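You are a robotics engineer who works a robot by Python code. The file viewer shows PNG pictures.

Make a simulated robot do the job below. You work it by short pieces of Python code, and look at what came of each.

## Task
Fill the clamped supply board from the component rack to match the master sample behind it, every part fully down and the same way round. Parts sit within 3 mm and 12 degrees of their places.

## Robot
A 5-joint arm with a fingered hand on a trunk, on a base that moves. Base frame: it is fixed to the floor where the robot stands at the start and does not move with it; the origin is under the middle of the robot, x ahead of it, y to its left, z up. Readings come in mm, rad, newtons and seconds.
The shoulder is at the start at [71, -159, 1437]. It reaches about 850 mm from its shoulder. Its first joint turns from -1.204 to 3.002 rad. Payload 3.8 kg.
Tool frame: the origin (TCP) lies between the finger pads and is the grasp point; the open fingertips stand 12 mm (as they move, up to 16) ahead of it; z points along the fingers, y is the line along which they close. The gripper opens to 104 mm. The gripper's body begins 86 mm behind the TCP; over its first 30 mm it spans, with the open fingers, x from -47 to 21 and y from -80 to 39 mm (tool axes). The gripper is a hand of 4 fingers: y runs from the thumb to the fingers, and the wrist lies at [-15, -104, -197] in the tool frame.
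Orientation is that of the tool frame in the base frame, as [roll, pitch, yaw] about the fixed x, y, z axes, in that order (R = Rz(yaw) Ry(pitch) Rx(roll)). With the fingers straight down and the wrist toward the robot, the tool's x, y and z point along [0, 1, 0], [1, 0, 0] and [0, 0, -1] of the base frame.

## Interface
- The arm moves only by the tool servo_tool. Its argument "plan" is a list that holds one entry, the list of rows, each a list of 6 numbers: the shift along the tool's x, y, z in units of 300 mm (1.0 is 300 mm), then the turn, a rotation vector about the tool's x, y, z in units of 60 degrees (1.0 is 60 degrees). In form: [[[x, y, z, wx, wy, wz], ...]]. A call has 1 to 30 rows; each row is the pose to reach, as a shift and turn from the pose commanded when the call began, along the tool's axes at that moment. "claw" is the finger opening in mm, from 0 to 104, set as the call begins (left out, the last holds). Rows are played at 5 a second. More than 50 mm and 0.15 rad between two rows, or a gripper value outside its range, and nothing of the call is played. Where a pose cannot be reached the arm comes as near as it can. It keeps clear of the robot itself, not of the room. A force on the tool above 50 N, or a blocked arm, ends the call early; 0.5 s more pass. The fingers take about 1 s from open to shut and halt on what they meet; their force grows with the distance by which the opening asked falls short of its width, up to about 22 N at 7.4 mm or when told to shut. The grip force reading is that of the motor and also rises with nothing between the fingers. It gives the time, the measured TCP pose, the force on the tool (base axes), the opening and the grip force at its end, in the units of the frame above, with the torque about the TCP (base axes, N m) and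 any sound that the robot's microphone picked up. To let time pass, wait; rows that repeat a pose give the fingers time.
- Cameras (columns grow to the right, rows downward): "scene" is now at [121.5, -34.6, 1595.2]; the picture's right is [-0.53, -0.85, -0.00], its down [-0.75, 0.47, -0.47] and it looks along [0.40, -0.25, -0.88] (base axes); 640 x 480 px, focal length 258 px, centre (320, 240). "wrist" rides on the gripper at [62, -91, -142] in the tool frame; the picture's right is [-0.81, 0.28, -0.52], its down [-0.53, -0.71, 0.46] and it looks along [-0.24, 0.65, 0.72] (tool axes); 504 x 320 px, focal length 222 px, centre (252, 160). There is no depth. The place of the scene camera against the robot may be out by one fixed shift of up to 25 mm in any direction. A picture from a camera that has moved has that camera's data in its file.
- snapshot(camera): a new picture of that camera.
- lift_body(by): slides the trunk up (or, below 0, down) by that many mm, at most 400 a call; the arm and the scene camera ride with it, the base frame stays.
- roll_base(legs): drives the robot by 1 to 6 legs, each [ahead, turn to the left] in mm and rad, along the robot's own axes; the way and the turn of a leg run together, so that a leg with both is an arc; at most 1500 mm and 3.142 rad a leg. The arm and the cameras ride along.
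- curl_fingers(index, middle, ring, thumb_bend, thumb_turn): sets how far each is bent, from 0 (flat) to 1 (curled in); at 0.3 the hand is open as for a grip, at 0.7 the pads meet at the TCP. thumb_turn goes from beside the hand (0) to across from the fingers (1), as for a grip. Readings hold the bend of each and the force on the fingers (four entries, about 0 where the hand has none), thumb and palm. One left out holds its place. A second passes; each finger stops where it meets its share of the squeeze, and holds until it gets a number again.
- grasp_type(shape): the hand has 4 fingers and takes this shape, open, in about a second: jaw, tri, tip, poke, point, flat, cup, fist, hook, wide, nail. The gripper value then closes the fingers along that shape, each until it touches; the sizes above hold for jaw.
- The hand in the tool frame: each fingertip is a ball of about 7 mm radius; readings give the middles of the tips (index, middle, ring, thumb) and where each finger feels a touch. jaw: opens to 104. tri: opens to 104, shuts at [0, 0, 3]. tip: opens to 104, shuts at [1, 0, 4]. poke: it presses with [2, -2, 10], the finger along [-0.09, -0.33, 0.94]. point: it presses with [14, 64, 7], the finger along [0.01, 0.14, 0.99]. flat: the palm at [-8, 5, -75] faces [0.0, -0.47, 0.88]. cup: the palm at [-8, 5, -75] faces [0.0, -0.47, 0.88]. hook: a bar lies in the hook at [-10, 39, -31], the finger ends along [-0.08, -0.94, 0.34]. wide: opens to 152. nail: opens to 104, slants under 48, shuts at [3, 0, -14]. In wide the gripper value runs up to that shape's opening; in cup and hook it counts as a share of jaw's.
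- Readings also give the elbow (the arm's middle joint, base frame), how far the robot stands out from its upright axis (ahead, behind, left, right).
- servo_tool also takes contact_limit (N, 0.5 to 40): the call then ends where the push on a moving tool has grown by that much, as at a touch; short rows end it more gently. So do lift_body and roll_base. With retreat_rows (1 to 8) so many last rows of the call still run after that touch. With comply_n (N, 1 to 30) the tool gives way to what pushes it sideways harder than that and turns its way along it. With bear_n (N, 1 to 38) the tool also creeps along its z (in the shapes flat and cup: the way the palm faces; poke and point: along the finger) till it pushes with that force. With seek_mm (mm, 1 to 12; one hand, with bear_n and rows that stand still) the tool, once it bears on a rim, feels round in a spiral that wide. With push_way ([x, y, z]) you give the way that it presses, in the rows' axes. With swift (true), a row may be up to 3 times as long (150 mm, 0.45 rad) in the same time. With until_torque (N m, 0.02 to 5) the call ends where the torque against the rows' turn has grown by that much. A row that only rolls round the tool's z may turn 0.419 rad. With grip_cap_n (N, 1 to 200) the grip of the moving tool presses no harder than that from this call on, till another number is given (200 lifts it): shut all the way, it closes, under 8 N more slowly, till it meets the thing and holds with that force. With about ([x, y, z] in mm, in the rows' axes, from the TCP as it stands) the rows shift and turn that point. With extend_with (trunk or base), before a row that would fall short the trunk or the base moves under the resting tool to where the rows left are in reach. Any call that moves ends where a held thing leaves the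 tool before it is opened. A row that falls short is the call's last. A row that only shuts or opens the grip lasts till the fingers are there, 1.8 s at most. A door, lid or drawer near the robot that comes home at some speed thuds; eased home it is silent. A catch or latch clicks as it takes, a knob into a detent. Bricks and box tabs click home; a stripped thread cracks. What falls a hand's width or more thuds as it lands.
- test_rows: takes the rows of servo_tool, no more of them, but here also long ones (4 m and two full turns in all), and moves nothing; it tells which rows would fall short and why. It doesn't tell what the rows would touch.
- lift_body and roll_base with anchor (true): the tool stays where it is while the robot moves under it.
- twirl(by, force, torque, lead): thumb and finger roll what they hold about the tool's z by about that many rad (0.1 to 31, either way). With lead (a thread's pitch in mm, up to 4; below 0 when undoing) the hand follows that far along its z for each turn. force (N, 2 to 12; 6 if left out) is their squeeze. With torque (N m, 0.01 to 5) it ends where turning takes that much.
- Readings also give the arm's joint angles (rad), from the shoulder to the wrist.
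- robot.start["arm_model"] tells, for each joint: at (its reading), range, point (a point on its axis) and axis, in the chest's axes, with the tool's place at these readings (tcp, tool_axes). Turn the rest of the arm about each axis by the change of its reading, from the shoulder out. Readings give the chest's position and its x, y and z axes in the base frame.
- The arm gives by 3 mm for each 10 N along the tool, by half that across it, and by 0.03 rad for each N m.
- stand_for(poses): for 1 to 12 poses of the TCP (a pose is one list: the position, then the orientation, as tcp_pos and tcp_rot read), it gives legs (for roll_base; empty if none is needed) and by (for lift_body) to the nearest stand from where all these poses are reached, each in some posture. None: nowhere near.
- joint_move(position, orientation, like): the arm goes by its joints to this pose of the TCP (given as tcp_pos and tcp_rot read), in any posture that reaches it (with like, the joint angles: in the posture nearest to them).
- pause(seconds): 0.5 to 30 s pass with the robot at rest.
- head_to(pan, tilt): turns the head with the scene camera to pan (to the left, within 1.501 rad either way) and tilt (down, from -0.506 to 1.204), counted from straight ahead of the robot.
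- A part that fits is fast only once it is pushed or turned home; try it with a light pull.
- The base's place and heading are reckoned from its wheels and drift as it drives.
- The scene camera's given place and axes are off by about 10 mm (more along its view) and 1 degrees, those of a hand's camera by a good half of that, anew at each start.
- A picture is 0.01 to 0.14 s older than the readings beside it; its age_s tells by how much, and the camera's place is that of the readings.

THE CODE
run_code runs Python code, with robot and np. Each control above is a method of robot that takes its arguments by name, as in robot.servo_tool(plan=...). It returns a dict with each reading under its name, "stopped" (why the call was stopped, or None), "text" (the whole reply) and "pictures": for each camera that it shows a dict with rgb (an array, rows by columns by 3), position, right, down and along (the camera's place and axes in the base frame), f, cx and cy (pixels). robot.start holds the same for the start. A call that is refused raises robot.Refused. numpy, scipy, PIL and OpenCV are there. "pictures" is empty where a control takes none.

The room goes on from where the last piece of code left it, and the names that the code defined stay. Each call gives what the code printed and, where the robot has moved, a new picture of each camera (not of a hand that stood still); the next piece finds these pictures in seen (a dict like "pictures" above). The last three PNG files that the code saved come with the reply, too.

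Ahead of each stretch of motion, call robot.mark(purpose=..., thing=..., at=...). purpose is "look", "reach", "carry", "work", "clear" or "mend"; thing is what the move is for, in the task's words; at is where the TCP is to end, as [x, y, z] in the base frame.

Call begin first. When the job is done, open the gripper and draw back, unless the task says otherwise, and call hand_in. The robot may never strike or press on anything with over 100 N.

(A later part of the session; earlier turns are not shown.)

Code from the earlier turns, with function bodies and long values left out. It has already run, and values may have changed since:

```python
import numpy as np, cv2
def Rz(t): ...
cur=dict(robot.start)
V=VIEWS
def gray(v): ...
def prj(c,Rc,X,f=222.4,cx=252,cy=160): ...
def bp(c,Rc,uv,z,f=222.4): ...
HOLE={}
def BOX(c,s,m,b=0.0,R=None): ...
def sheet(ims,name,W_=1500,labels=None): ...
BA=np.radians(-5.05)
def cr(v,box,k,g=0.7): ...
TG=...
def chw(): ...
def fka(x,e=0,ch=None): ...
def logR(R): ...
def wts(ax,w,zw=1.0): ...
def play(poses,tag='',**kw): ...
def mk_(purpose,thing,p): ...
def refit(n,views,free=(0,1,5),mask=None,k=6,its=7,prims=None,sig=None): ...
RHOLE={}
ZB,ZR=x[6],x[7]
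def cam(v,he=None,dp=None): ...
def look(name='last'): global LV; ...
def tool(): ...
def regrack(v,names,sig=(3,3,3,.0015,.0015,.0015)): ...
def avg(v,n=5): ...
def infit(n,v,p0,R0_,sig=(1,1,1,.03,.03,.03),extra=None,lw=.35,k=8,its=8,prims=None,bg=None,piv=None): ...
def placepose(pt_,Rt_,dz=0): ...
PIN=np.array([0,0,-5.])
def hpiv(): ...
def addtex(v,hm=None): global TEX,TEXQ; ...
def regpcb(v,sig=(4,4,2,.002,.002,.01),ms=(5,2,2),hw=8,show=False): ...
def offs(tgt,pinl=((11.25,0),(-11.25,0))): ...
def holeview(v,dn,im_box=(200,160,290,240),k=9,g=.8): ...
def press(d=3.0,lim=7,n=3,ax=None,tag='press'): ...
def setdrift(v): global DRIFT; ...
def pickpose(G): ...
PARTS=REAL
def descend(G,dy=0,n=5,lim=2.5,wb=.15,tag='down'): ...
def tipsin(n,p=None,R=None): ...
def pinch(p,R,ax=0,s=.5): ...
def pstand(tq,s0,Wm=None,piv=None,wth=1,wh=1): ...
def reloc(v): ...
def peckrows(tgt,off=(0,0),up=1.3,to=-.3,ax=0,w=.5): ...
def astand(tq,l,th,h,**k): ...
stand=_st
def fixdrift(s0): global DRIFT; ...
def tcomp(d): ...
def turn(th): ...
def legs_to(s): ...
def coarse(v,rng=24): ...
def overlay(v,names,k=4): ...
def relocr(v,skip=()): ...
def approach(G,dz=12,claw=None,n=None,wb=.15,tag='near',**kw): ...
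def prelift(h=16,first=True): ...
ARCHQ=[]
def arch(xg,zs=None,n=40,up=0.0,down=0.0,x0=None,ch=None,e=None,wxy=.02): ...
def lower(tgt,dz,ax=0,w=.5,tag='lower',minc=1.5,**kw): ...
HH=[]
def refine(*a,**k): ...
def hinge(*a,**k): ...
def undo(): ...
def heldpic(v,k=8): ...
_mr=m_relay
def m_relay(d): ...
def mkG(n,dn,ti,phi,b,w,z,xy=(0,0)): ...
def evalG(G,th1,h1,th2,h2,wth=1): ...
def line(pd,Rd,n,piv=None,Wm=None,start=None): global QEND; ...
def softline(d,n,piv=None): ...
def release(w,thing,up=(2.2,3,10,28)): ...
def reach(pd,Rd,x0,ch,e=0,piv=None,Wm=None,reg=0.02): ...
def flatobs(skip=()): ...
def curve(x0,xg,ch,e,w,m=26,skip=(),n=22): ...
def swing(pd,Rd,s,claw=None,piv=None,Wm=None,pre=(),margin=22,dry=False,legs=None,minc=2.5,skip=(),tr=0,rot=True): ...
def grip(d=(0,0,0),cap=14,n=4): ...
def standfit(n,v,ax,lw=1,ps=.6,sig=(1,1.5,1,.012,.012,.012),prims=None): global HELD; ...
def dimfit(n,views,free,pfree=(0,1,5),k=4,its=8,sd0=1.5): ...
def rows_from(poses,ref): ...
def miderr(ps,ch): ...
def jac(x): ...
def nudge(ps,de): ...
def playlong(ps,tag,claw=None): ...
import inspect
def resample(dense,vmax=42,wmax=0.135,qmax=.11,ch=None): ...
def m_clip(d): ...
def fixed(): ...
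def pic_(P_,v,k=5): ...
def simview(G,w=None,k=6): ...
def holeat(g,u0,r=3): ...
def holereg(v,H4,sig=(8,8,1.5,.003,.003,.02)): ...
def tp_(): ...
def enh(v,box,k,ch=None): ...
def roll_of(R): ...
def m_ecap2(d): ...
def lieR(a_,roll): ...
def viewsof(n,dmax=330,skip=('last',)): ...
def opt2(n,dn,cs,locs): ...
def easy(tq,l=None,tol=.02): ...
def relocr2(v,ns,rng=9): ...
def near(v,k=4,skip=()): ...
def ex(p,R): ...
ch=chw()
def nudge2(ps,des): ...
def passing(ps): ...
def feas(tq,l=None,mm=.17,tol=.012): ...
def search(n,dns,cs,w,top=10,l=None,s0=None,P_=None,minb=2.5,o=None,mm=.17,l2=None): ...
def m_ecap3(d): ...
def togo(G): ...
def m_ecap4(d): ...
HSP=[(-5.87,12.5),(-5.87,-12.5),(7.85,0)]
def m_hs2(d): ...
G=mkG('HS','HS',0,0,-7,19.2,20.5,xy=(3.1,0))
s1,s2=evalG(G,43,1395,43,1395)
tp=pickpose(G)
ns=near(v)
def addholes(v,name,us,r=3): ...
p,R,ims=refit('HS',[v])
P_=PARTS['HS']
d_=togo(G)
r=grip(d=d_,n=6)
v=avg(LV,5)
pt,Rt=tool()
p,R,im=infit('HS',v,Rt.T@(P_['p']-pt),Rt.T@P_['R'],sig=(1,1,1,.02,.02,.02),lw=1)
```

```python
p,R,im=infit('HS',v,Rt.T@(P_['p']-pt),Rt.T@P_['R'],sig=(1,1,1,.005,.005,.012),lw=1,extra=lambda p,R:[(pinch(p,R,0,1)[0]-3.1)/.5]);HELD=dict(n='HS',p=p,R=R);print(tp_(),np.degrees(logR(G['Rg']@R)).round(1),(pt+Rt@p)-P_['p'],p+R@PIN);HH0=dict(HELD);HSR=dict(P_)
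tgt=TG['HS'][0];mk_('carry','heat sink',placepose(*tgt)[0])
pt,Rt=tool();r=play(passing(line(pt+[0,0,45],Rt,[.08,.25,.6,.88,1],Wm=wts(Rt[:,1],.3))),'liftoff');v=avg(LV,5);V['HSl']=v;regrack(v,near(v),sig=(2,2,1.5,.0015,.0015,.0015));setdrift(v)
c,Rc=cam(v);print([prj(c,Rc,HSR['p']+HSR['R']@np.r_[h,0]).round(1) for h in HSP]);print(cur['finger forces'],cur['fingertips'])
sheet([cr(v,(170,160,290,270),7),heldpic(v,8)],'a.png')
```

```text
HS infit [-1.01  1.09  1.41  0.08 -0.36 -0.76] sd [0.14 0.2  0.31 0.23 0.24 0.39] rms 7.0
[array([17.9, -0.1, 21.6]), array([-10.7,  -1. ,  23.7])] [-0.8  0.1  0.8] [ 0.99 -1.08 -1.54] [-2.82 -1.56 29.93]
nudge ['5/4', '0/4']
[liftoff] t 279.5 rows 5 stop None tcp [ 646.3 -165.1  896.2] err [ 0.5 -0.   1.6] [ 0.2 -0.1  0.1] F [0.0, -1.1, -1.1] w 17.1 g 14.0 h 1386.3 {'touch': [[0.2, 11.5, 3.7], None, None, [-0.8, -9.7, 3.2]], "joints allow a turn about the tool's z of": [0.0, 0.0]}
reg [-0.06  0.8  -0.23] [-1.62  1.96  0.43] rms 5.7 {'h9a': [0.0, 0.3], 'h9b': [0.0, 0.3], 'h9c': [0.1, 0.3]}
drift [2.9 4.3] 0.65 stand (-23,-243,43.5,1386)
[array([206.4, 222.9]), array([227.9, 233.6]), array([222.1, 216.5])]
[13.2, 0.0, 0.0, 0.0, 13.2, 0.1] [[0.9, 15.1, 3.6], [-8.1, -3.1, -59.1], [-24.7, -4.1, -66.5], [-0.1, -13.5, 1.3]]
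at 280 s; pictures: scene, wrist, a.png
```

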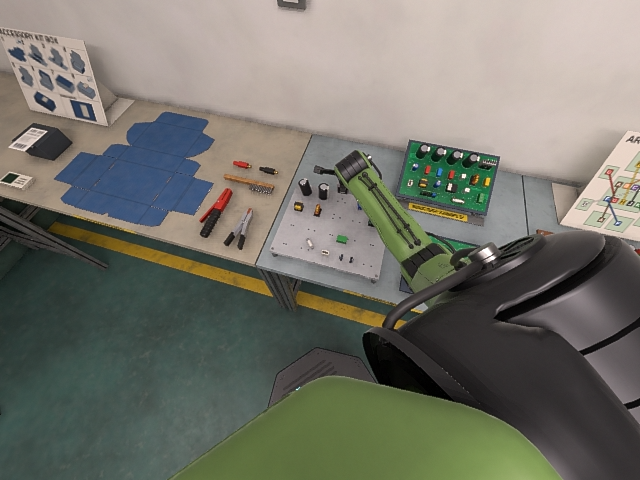

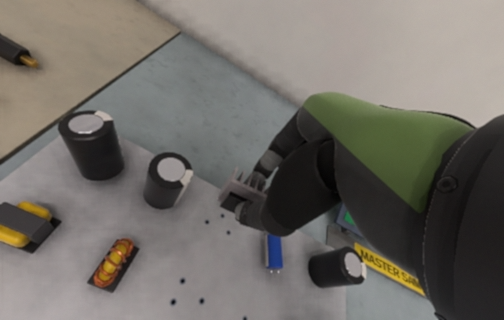

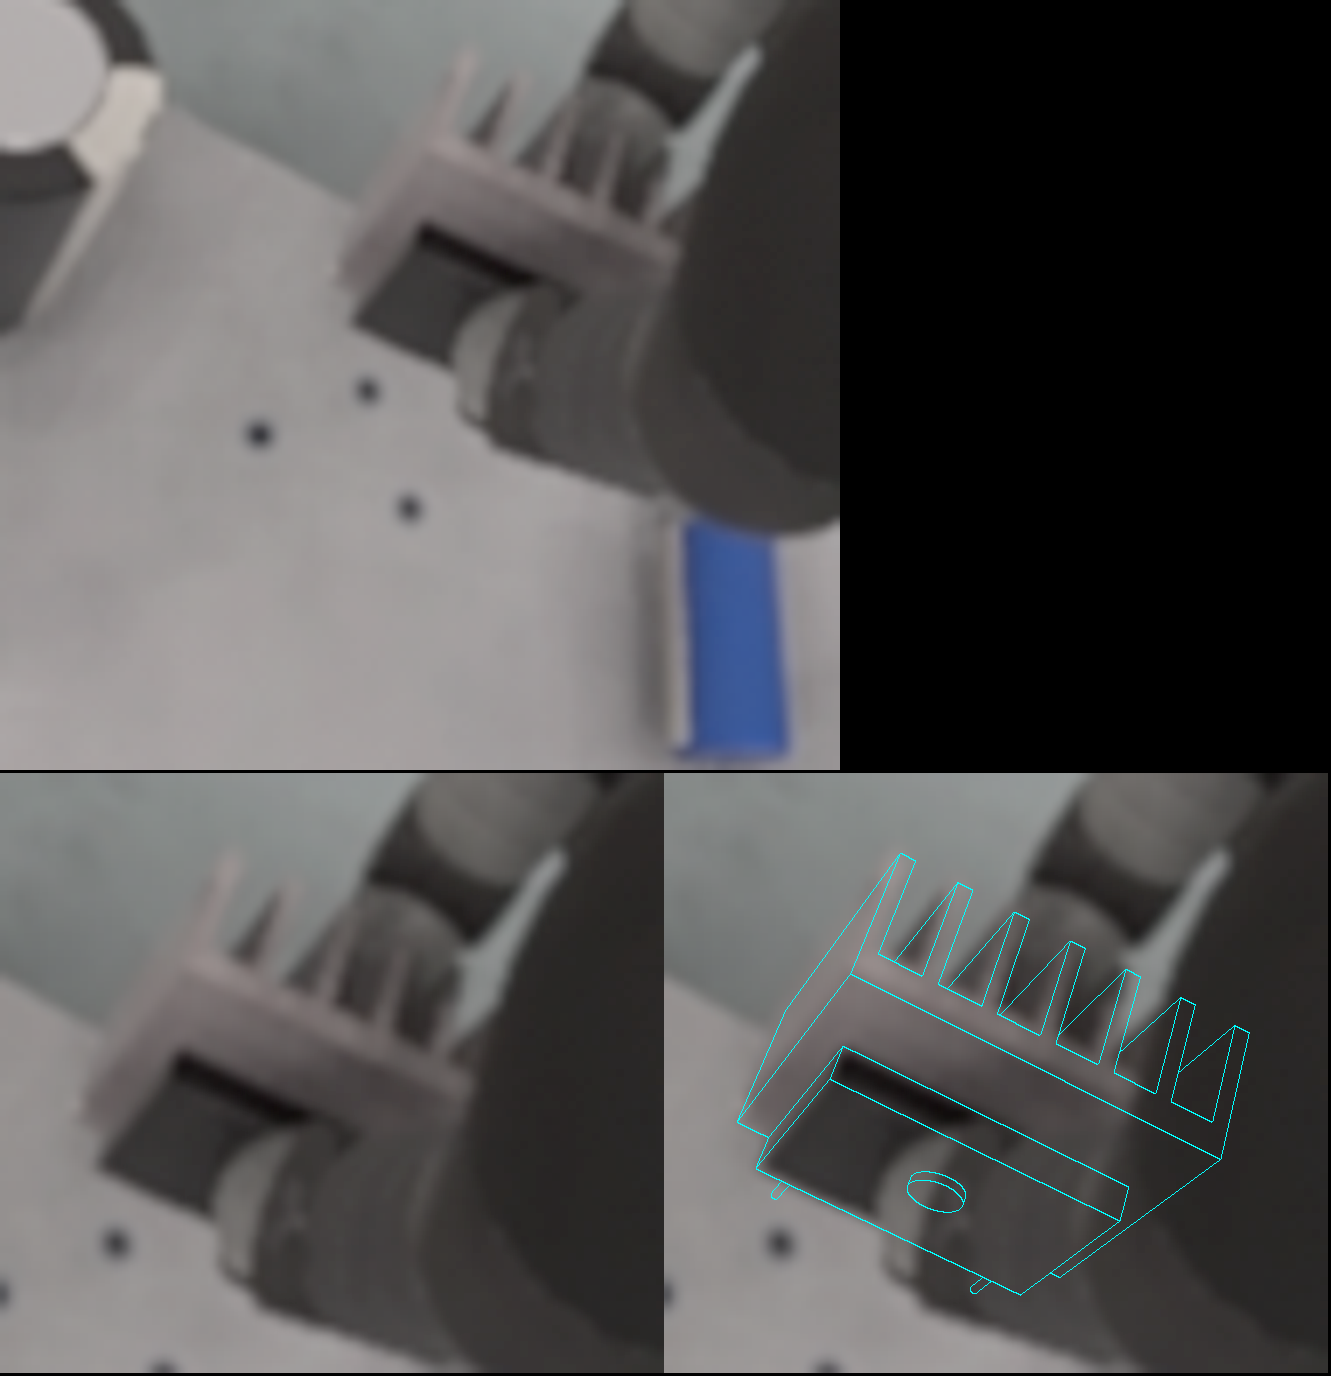

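```python
hh=addholes(v,'hA',[(207.1,222),(228.4,232.7),(222.4,215.7)],2);loc_=((hh-HSR['p'])@HSR['R'])[:,:2];print(loc_.round(2),(loc_-HSP).mean(0))
off=(loc_-HSP).mean(0);off=np.array([(off[0]+1.1)/2,0.]);HSP=[tuple(np.array(h)+off) for h in HSP];Rb=Rz(BA)
TG['HS']=[(np.r_[HOLE['HS'].mean(0)-Rb[:2,:2]@np.mean(HSP,0),ZB],Rb)];tgt=TG['HS'][0];print(tgt[0],HSP)
s2=pstand(placepose(*tgt,3),(np.degrees(stand()[2]),1390),piv=hpiv(),wth=300)
th=placepose(*tgt,34);swing(*th,s2,piv=hpiv(),rot=False,dry=True);print(np.round(ARCHQ[::6],2),[round(float(jac(x)),3) for x in ARCHQ[::6]])
```

```text
[[ 639.69 -150.4   826.1 ]
 [ 637.53 -175.16  826.1 ]
 [ 651.99 -163.89  826.1 ]]
[[ -4.8   12.14]
 [ -4.67 -12.72]
 [  8.7   -0.16]] [ 1.04 -0.25]
[ 520.58 -674.46  800.01] [(np.float64(-4.799951747743199), np.float64(12.5)), (np.float64(-4.799951747743199), np.float64(-12.5)), (np.float64(8.920048252256802), np.float64(0.0))]
stand (-23,-243,43.5,1396) [-0.73  0.96  0.73  0.35  1.69] [0. 0. 0.]
swing raise 0 q [-0.88  1.07  0.83  0.37  1.85] sweep {'CC': (18.9, 0), 'pcb': (28.4, 0), 'clampR1': (31.1, 0)} path {'CC': (18.9, 57), 'master': (25.4, 21), 'pcb': (28.2, 57)} rows 20
[[ 0.21  0.45  1.44 -1.16  0.9 ]
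 [ 0.01  0.67  1.51 -0.95  0.97]
 [-0.21  0.84  1.58 -0.77  1.13]
 [-0.42  0.97  1.6  -0.62  1.32]
 [-0.6   1.06  1.57 -0.48  1.52]
 [-0.74  1.13  1.48 -0.33  1.69]
 [-0.84  1.17  1.33 -0.17  1.82]
 [-0.89  1.2   1.16 -0.01  1.89]
 [-0.9   1.19  0.98  0.14  1.92]
 [-0.89  1.15  0.85  0.28  1.89]] [0.137, 0.128, 0.11, 0.097, 0.093, 0.094, 0.094, 0.093, 0.092, 0.092]
at 280 s; pictures: none, as the robot has not moved
```

```python
ch=chw();print(np.round([fka(x,0,ch)[0] for x in ARCHQ[::6]]));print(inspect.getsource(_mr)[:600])
_fx4=fixed
def fixed():
    o=_fx4();m=o['master'];m['pr']=[BOX((0,0,15),(240,330,110),0)];return o
swing(*th,s2,piv=hpiv(),rot=False,dry=True);print(np.round([fka(x,0,ch)[0] for x in ARCHQ[::6]]))
```

```text
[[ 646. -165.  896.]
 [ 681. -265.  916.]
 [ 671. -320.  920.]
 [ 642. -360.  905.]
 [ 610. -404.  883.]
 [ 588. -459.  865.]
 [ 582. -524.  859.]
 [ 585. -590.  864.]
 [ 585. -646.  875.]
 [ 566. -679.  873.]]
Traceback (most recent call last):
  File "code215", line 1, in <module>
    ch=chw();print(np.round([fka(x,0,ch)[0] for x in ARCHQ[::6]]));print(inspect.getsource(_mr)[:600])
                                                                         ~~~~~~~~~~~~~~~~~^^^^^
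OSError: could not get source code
at 280 s; pictures: none, as the robot has not moved
```

```python
_fx4=fixed
def fixed():
    o=_fx4();m=o['master'];m['pr']=[BOX((0,0,15),(240,330,100),0)];return o
swing(*th,s2,piv=hpiv(),rot=False,dry=True);print(np.round([fka(x,0,ch)[0] for x in ARCHQ[::6]]))
```

```text
swing raise 0 q [-0.88  1.07  0.83  0.37  1.85] sweep {'CC': (18.9, 0), 'pcb': (28.4, 0), 'clampR1': (31.1, 0)} path {'CC': (18.9, 57), 'master': (25.6, 41), 'pcb': (25.6, 52)} rows 20
[[ 646. -165.  896.]
 [ 682. -226.  909.]
 [ 680. -309.  905.]
 [ 657. -380.  895.]
 [ 629. -439.  880.]
 [ 610. -497.  867.]
 [ 604. -557.  859.]
 [ 601. -615.  856.]
 [ 590. -660.  852.]
 [ 563. -682.  847.]]
at 280 s; pictures: none, as the robot has not moved
```

```python
swing(*th,s2,piv=hpiv(),rot=False)
v=avg(LV,6);reloc(v);V['HSp0']=v;offs(tgt,HSP);print(cur['finger forces'],cur['fingertips'],cur['touch'])
im0=heldpic(v,7)
def refhs(v,s=.8,sr=.03):
    HH.append(dict(HELD));p,R,im=infit('HS',v,HELD['p'],HELD['R'],sig=(s,s,s,sr,sr,sr),lw=1,its=7,extra=lambda p,R:[(pinch(p,R,0,1)[0]-3.1)/.5]);HELD.update(p=p,R=R);return im
im=refhs(v);offs(tgt,HSP);print(tp_(),hpiv())
sheet([holeview(v,'HS',(170,150,300,270),5),im0,im],'a.png')
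```

```text
swing raise 0 q [-0.88  1.07  0.83  0.37  1.85] sweep {'CC': (18.9, 0), 'pcb': (28.4, 0), 'clampR1': (31.1, 0)} path {'CC': (18.9, 57), 'master': (25.6, 41), 'pcb': (25.6, 52)} rows 20
lift 10.0 None stand (-23,-245,43.5,1396) tcp [ 643.8 -165.5  906.1]
nudge ['0/5', '-10/5', '-10/3', '10/3']
[swing] t 284.7 rows 20 stop None tcp [ 524.3 -676.6  861. ] err [0.1 0.2 2.3] [-0.3  0.3 -0.1] F [-0.8, -0.2, -0.3] w 17.1 g 14.8 h 1396.3 {'touch': [[1.1, 10.0, 3.9], None, None, [1.0, -9.5, 3.4]], "joints allow a turn about the tool's z of": [0.175, 0.0]}
regpcb [0.33 0.22 0.68] [ 1.3 -1.3  0.3] n 450 res 0.05
drift [2. 4.] 0.69 stand (-24,-245,43.5,1396)
leads vs holes (part axes) [[0.1, 0.34, 32.63], [0.49, 0.34, 32.22], [0.24, 0.57, 31.23]] tilt/yaw [0.9 5.  0.9]
[13.3, 0.0, 0.0, 0.1, 13.2, 0.1] [[0.9, 15.1, 3.6], [-8.1, -3.1, -59.1], [-24.7, -4.1, -66.5], [1.1, -14.5, 1.9]] [[1.1, 10.0, 3.9], None, None, [1.0, -9.5, 3.4]]
HS infit [-0.46  0.75  0.12  0.18 -6.15  2.31] sd [0.09 0.13 0.18 0.39 0.24 0.32] rms 8.0
leads vs holes (part axes) [[0.96, -2.74, 31.14], [0.6, -2.63, 33.48], [0.71, -3.0, 31.0]] tilt/yaw [-5.3  5.5 -1.1]
[array([17.1,  0.9, 22.1]), array([-12.5,  -0. ,  23.4])] [-6.02 -1.07 29.56]
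at 285 s; pictures: scene, wrist, a.png
```

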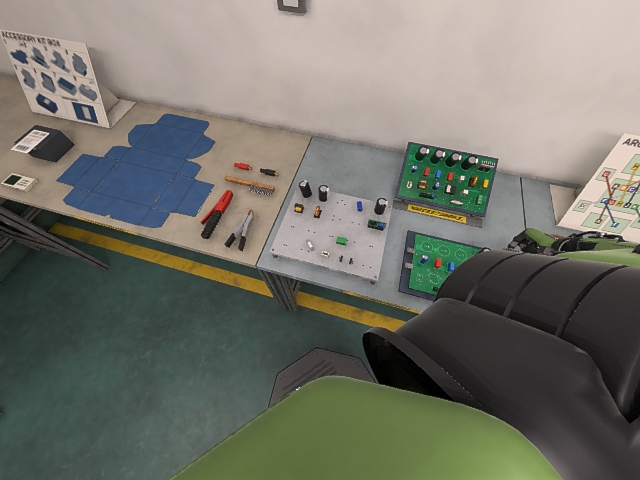

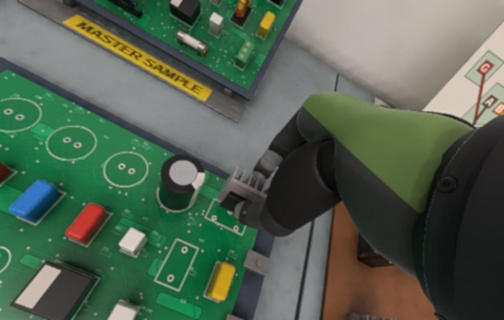

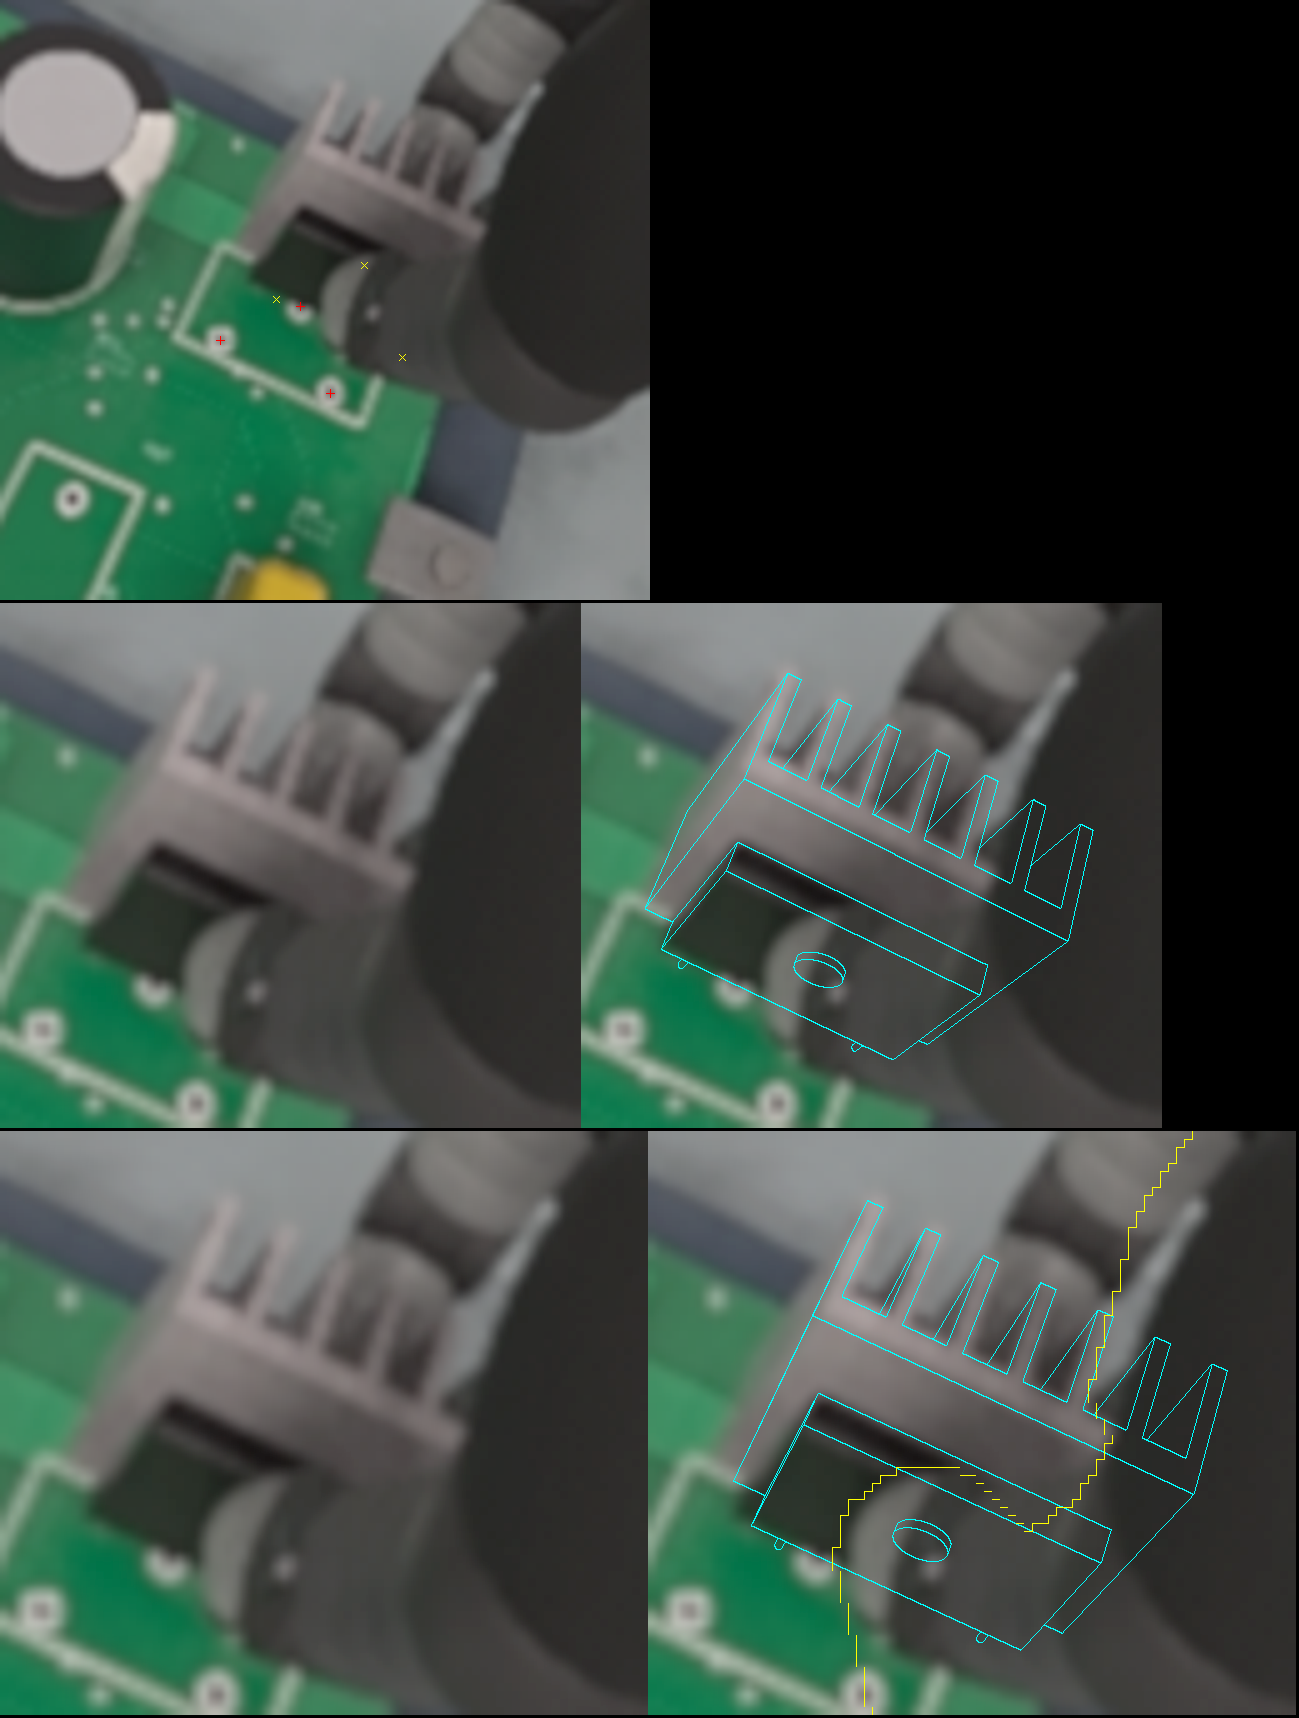

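```python
undo()
def shift(va,vb,box,m=3):
    x0,y0,x1,y1=box;f=lambda v:(lambda g:cv2.GaussianBlur(g,(0,0),.6)-cv2.GaussianBlur(g,(0,0),2))(np.log(v['rgb'][...,0].astype(np.float32)+15))
    r=cv2.matchTemplate(f(vb)[y0-m:y1+m,x0-m:x1+m],f(va)[y0:y1,x0:x1],cv2.TM_CCOEFF_NORMED);a,b=np.unravel_index(r[1:-1,1:-1].argmax(),(2*m-1,2*m-1));a+=1;b+=1;n=r[a-1:a+2,b-1:b+2]
    Hh=np.array([[n[1,0]-2*n[1,1]+n[1,2],(n[2,2]+n[0,0]-n[0,2]-n[2,0])/4],[0,n[0,1]-2*n[1,1]+n[2,1]]]);Hh[1,0]=Hh[0,1];d=-np.linalg.solve(Hh,[(n[1,2]-n[1,0])/2,(n[2,1]-n[0,1])/2]);return (d+[b-m,a-m]).round(2),round(float(r.max()),2)
for k in('HSg','HSl'):print(k,[shift(V[k],v,b) for b in((226,188,240,200),(231,174,252,188),(218,200,232,212))])
sheet([enh(V[k],(212,160,275,222),8) for k in('HSg','HSl','HSp0')],'a.png')
```

```text
HSg [(array([-0.56, -0.77]), 0.92), (array([ 0.19, -0.32]), 0.84), (array([ 0.03, -1.36]), 0.54)]
HSl [(array([-0.53, -0.8 ]), 0.92), (array([-0.17, -0.5 ]), 0.85), (array([ 0.01, -1.16]), 0.55)]
at 285 s; pictures: a.png
```

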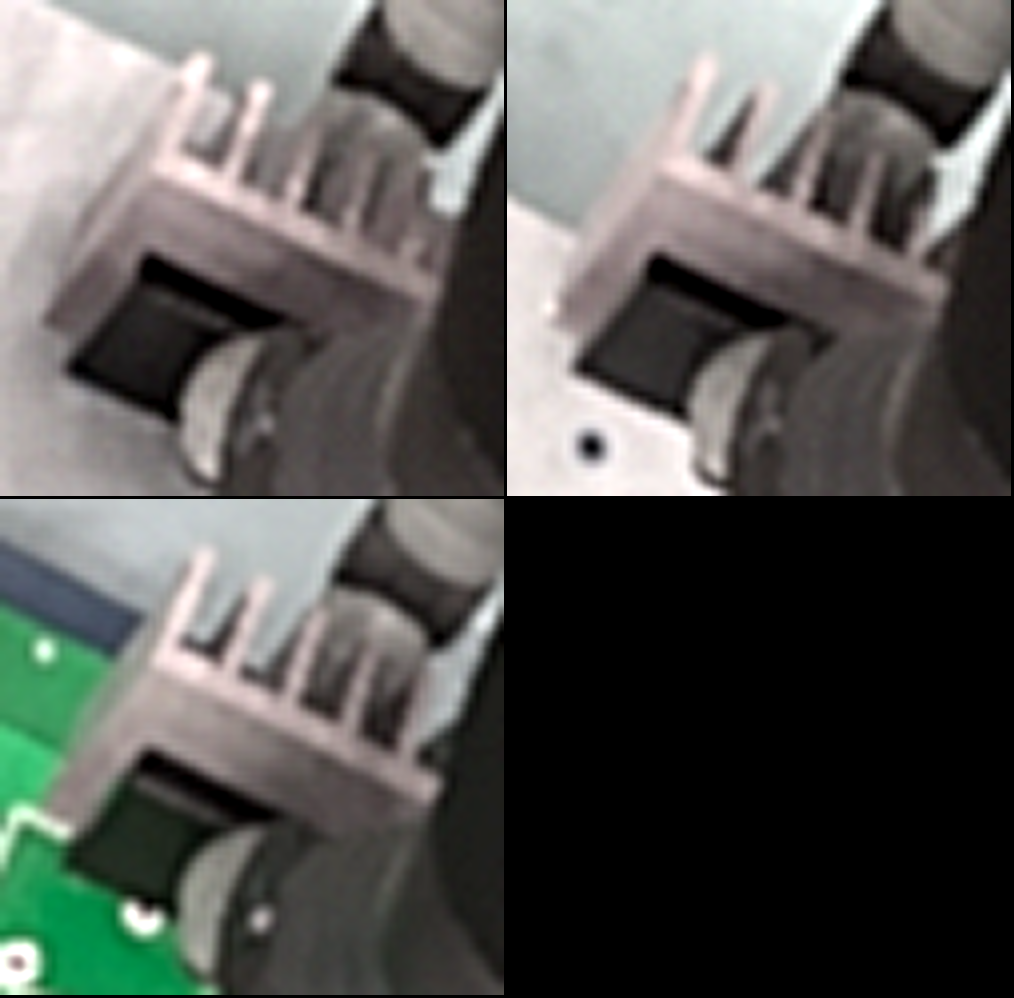

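```python
def refhs(v,s=.6,sr=(.015,.003,.04)):
    HH.append(dict(HELD));p,R,im=infit('HS',v,HELD['p'],HELD['R'],sig=(s,s,s)+tuple(sr),lw=1,its=7,extra=lambda p,R:[(pinch(p,R,0,1)[0]-3.3)/.5]);HELD.update(p=p,R=R);return im
im=refhs(v);print(tp_(),hpiv());addtex(v)
r=lower(tgt,10,ax=0,w=.8);v=avg(LV,6);regpcb(v);setdrift(v);V['HSp']=v;offs(tgt,HSP);print(cur['fingertips'],[shift(V['HSp0'],v,b) for b in((226,188,240,200),(231,174,252,188),(218,200,232,212))])
sheet([holeview(v,'HS',(200,160,290,240),8),im,heldpic(v,8)],'a.png')
```

```text
HS infit [ 0.73  0.32 -0.33  0.34 -0.28 -0.73] sd [0.12 0.17 0.26 0.38 0.16 0.4 ] rms 8.4
[array([17.6, -1. , 21.2]), array([-12. ,  -0.2,  22.8])] [-2.25 -1.36 29.56]
residual turn [0.6 1.3 0.2]
{'pcb': (4.8, 3), 'table': (14.8, 3), 'CC': (18.0, 0)}
[lower] t 286.1 rows 4 stop None tcp [ 521.3 -677.1  833.8] err [-0.9 -0.2 -0.8] [-0.2 -0.1  0.2] F [0.2, 0.3, 0.7] w 17.1 g 14.0 h 1396.3 {'touch': [[1.4, 11.2, 4.0], None, None, [1.3, -9.5, 2.9]], "joints allow a turn about the tool's z of": [0.175, 0.0]}
regpcb [ 1.07 -0.71  0.28] [1.3 0.2 0.3] n 480 res 0.06
drift [2.4 3.5] 0.69 stand (-23,-246,43.5,1396)
leads vs holes (part axes) [[0.2, -0.82, 4.63], [0.37, -0.81, 4.41], [0.28, -0.72, 4.25]] tilt/yaw [0.5 1.1 0.4]
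[[0.9, 15.1, 3.6], [-8.1, -3.1, -59.1], [-24.7, -4.1, -66.5], [1.1, -14.5, 1.9]] [(array([ 0.14, -0.07]), 0.98), (array([-0.26, -0.44]), 0.74), (array([0.75, 0.03]), 0.26)]
at 286 s; pictures: scene, wrist, a.png
```

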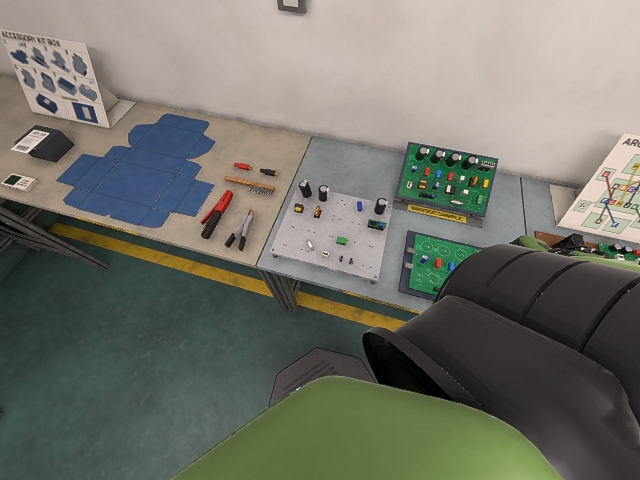

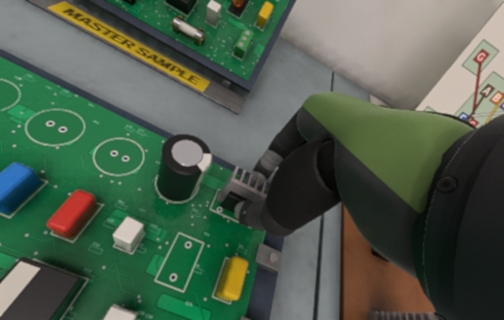

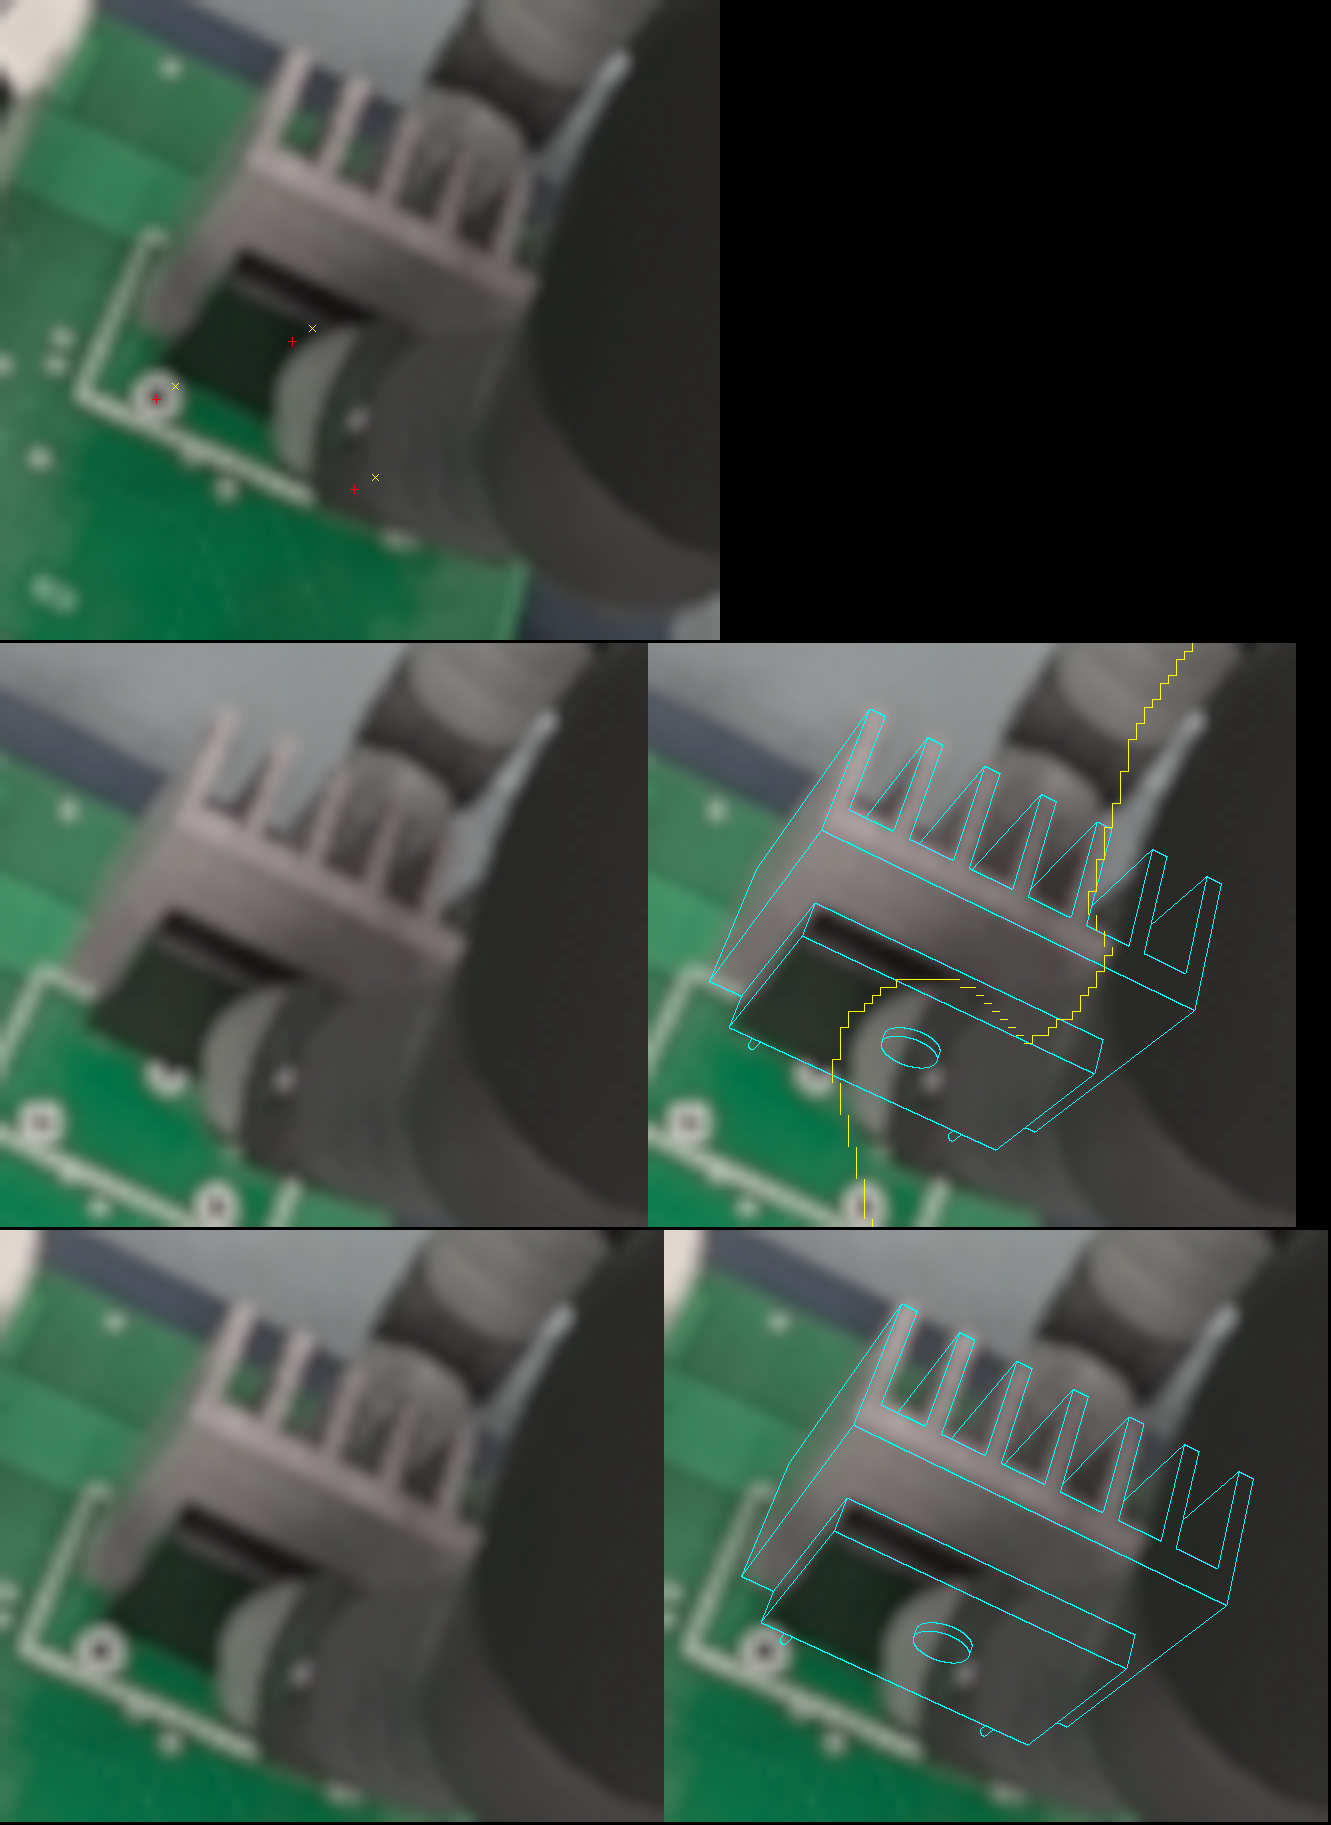

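```python
ps=peckrows(tgt,off=(0,.5),up=1.8,ax=0,w=.8);r=play(ps,'peck',contact_limit=2.5);v=avg(LV,4);regpcb(v);offs(tgt,HSP);print(cur['finger forces'],cur['ft_torque'])
sheet([holeview(v,'HS',(200,160,290,240),8),heldpic(v,8)],'a.png')
```

```text
residual turn [0.1 0.1 0. ]
[peck] t 287.5 rows 5 stop stopped in row 5: the force on the tool changed by as much as was asked; the commanded pose now lies on the row's line, as far along as the tool got tcp [ 521.4 -674.5  829.6] err [-0.3  1.5  5.3] [ 0.7  0.4 -0. ] F [-0.5, -0.6, 1.1] w 17.0 g 14.3 h 1396.3 {'touch': [[0.9, 10.9, 3.9], None, None, [1.3, -8.8, 2.7]], "joints allow a turn about the tool's z of": [0.175, 0.0], 'stopped in row 5': "the force on the tool changed by as much as was asked; the commanded pose now lies on the row's line, as far along as the tool got"}
regpcb [ 0.58 -0.94 -0.69] [-0.2  0.8 -1.2] n 499 res 0.06
leads vs holes (part axes) [[-0.15, 1.32, -0.54], [-0.19, 1.32, -0.85], [-0.17, 1.3, -0.84]] tilt/yaw [ 0.7  0.6 -0.1]
[13.3, 0.1, 0.0, 0.1, 13.6, 0.0] [-0.04, 0.01, 0.03]
at 288 s; pictures: scene, wrist, a.png
```

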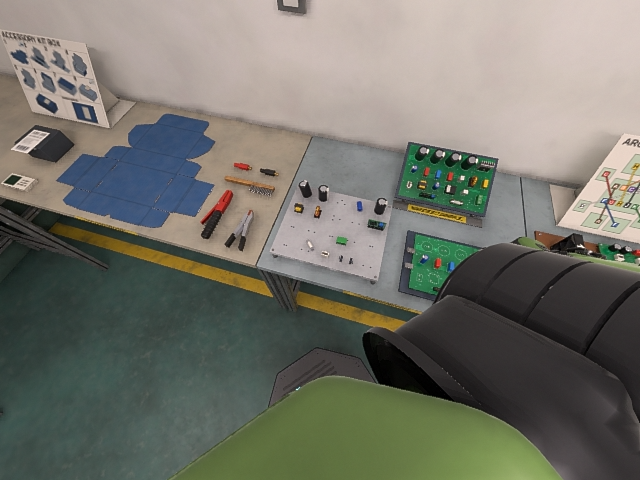

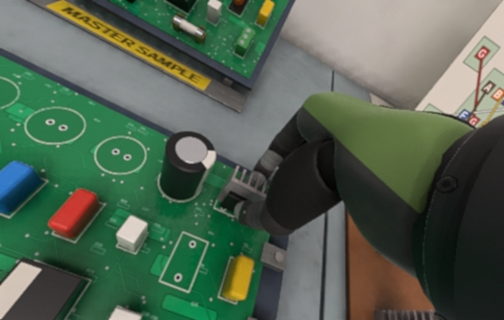

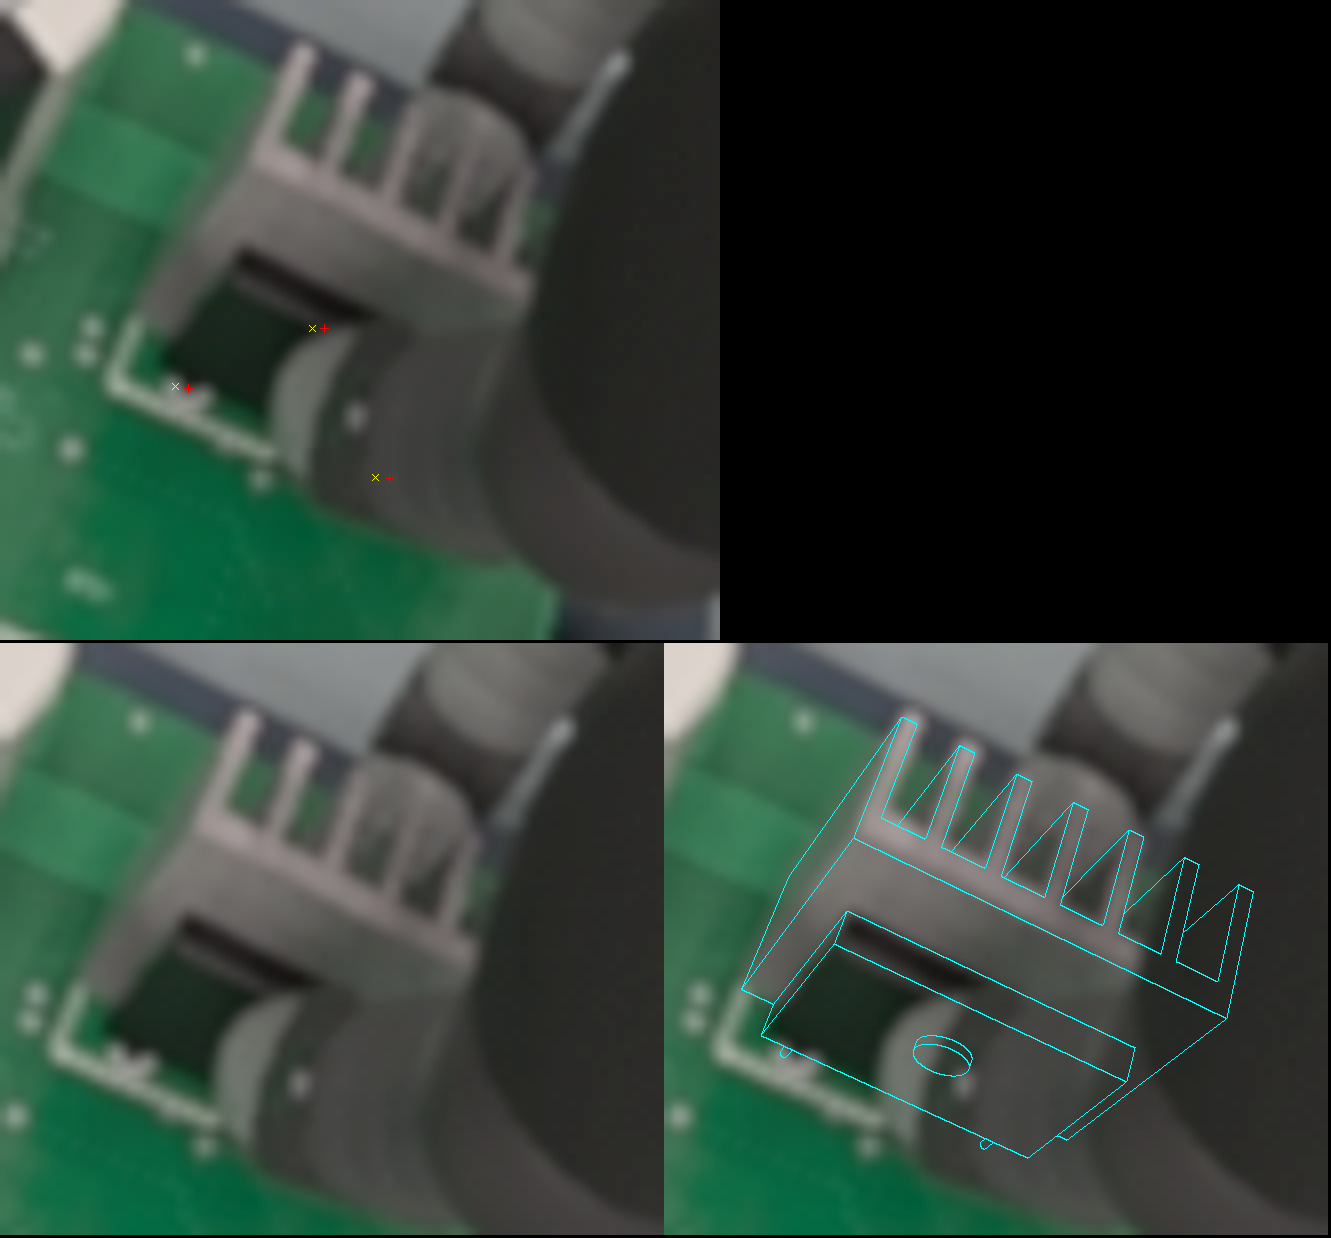

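```python
ps=peckrows(tgt,off=(0,.1),up=.8,ax=0,w=.8);r=play(ps,'peck',contact_limit=2.5);v=avg(LV,4);regpcb(v);offs(tgt,HSP);print(cur['finger forces'],cur['ft_torque'])
sheet([holeview(v,'HS',(200,160,290,240),8),heldpic(v,8)],'a.png')
```

```text
residual turn [0. 0. 0.]
[peck] t 289.1 rows 6 stop None tcp [ 521.6 -677.1  824.5] err [-0.  -0.7  0.2] [-0.3 -0.3  0.3] F [-0.6, 0.1, 1.8] w 17.0 g 14.1 h 1396.4 {'touch': [[0.5, 11.0, 4.6], None, None, [0.6, -8.4, 3.3]], "joints allow a turn about the tool's z of": [0.175, 0.0]}
regpcb [ 0.98  0.2  -0.33] [ 1.4 -0.6 -0.2] n 503 res 0.06
leads vs holes (part axes) [[1.15, -0.25, -5.5], [1.28, -0.25, -5.43], [1.22, -0.18, -5.39]] tilt/yaw [-0.2 -0.3  0.3]
[12.9, 0.0, 0.0, 0.0, 14.1, 0.1] [-0.01, 0.04, 0.01]
at 289 s; pictures: scene, wrist, a.png
```

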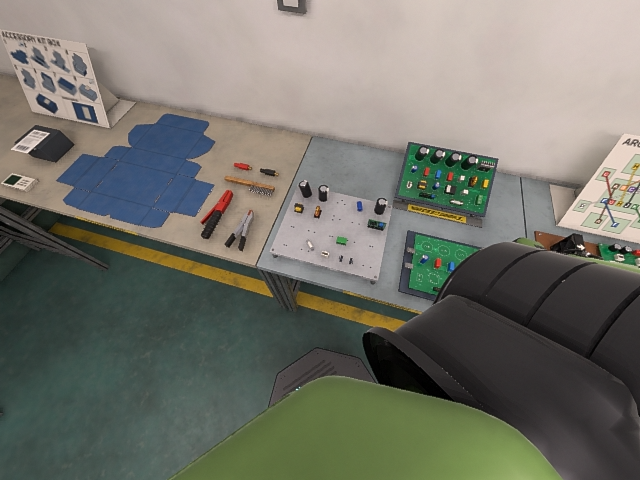

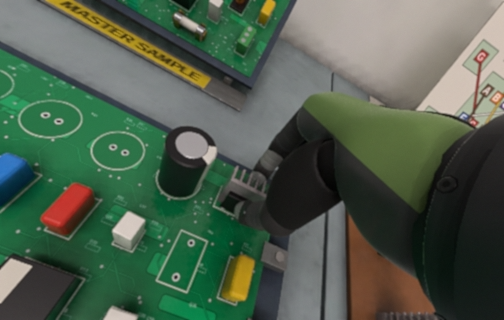

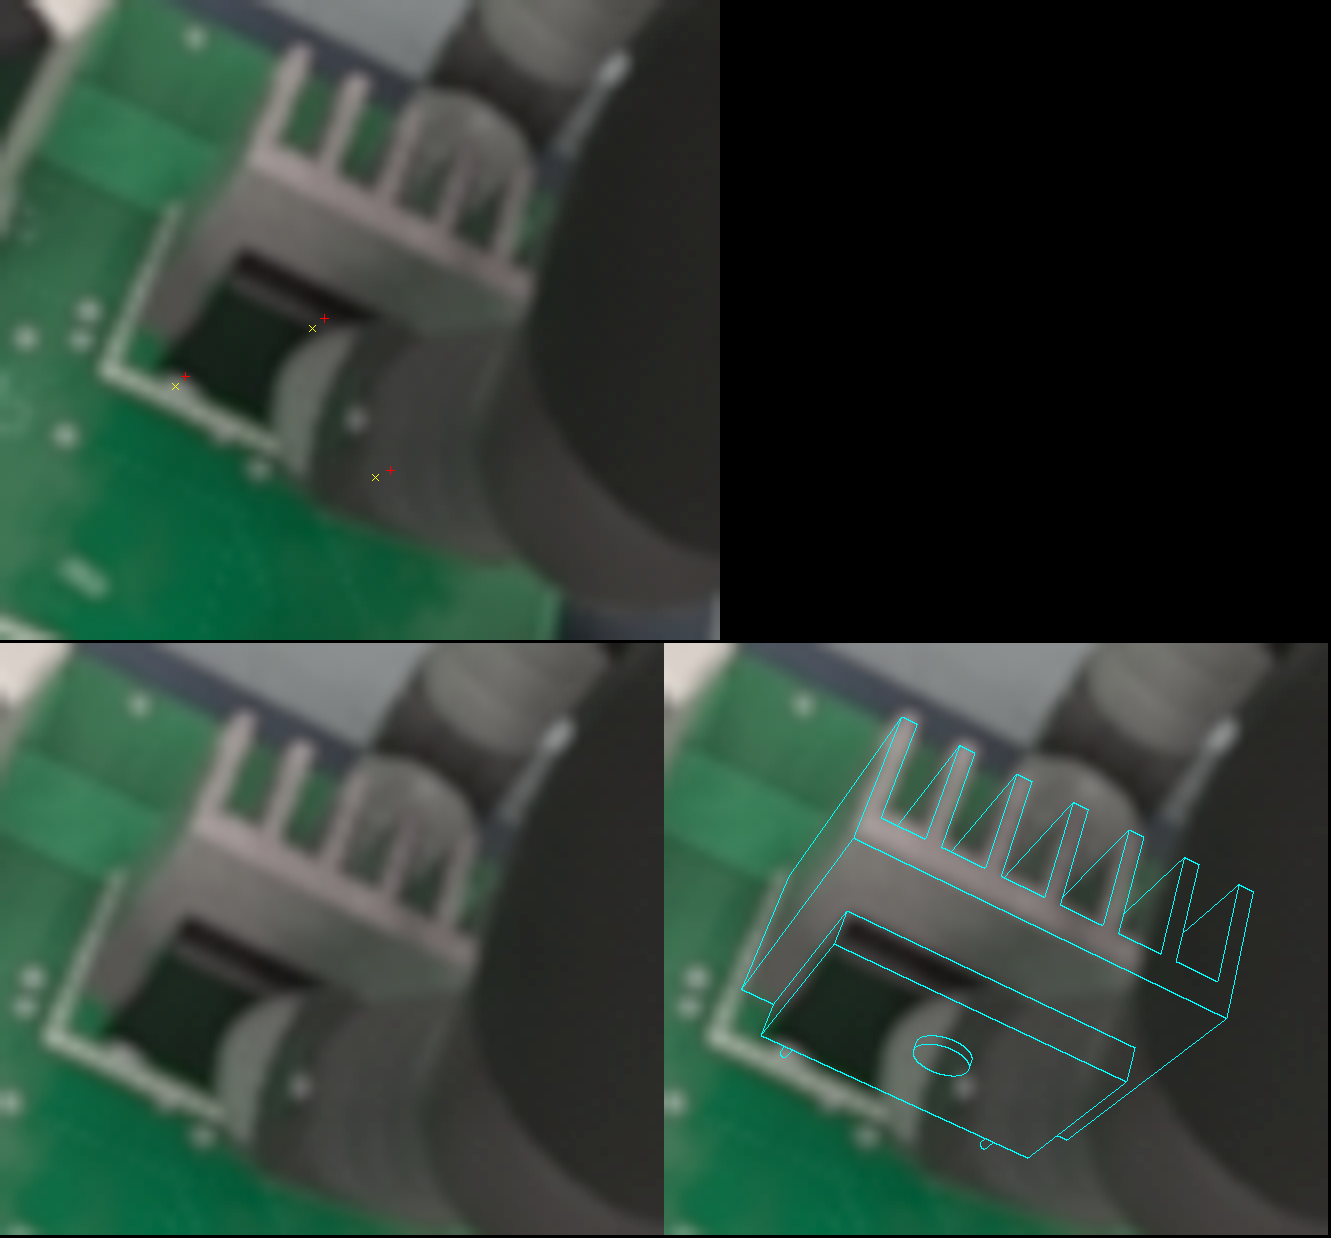

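```python
mk_('work','heat sink',tool()[0]-[0,0,2]);r=press(5.5,10,n=5);v=avg(LV,3);regpcb(v);offs(tgt,HSP);print(cur['finger forces'],cur['fingertips'],r.get('heard'));sheet([heldpic(v,8)],'a.png')
```

```text
[press] t 290.9 rows 5 stop stopped in row 5: the force on the tool changed by as much as was asked; the commanded pose now lies on the row's line, as far along as the tool got tcp [ 522.4 -677.4  823.9] err [-0.  -1.1  5.2] [ 0.1  0.3 -0.1] F [-2.5, 1.7, 6.1] w 17.5 g 13.8 h 1397.0 {'touch': [[0.9, 9.9, 2.5], None, None, [-0.1, -9.8, 3.6]], "joints allow a turn about the tool's z of": [0.0, 0.0], 'stopped in row 5': "the force on the tool changed by as much as was asked; the commanded pose now lies on the row's line, as far along as the tool got"}
regpcb [ 0.83  0.48 -0.5 ] [ 0.1 -0.4 -1. ] n 521 res 0.06
leads vs holes (part axes) [[1.92, -0.87, -6.49], [1.92, -0.86, -6.05], [1.92, -0.86, -6.17]] tilt/yaw [-1.  -0.4 -0. ]
[12.4, 0.0, 0.1, 0.0, 15.2, 0.0] [[1.1, 14.4, 3.7], [-8.1, -3.1, -59.1], [-24.7, -4.1, -66.5], [-0.4, -14.5, 1.9]] None
at 291 s; pictures: scene, wrist, a.png
```

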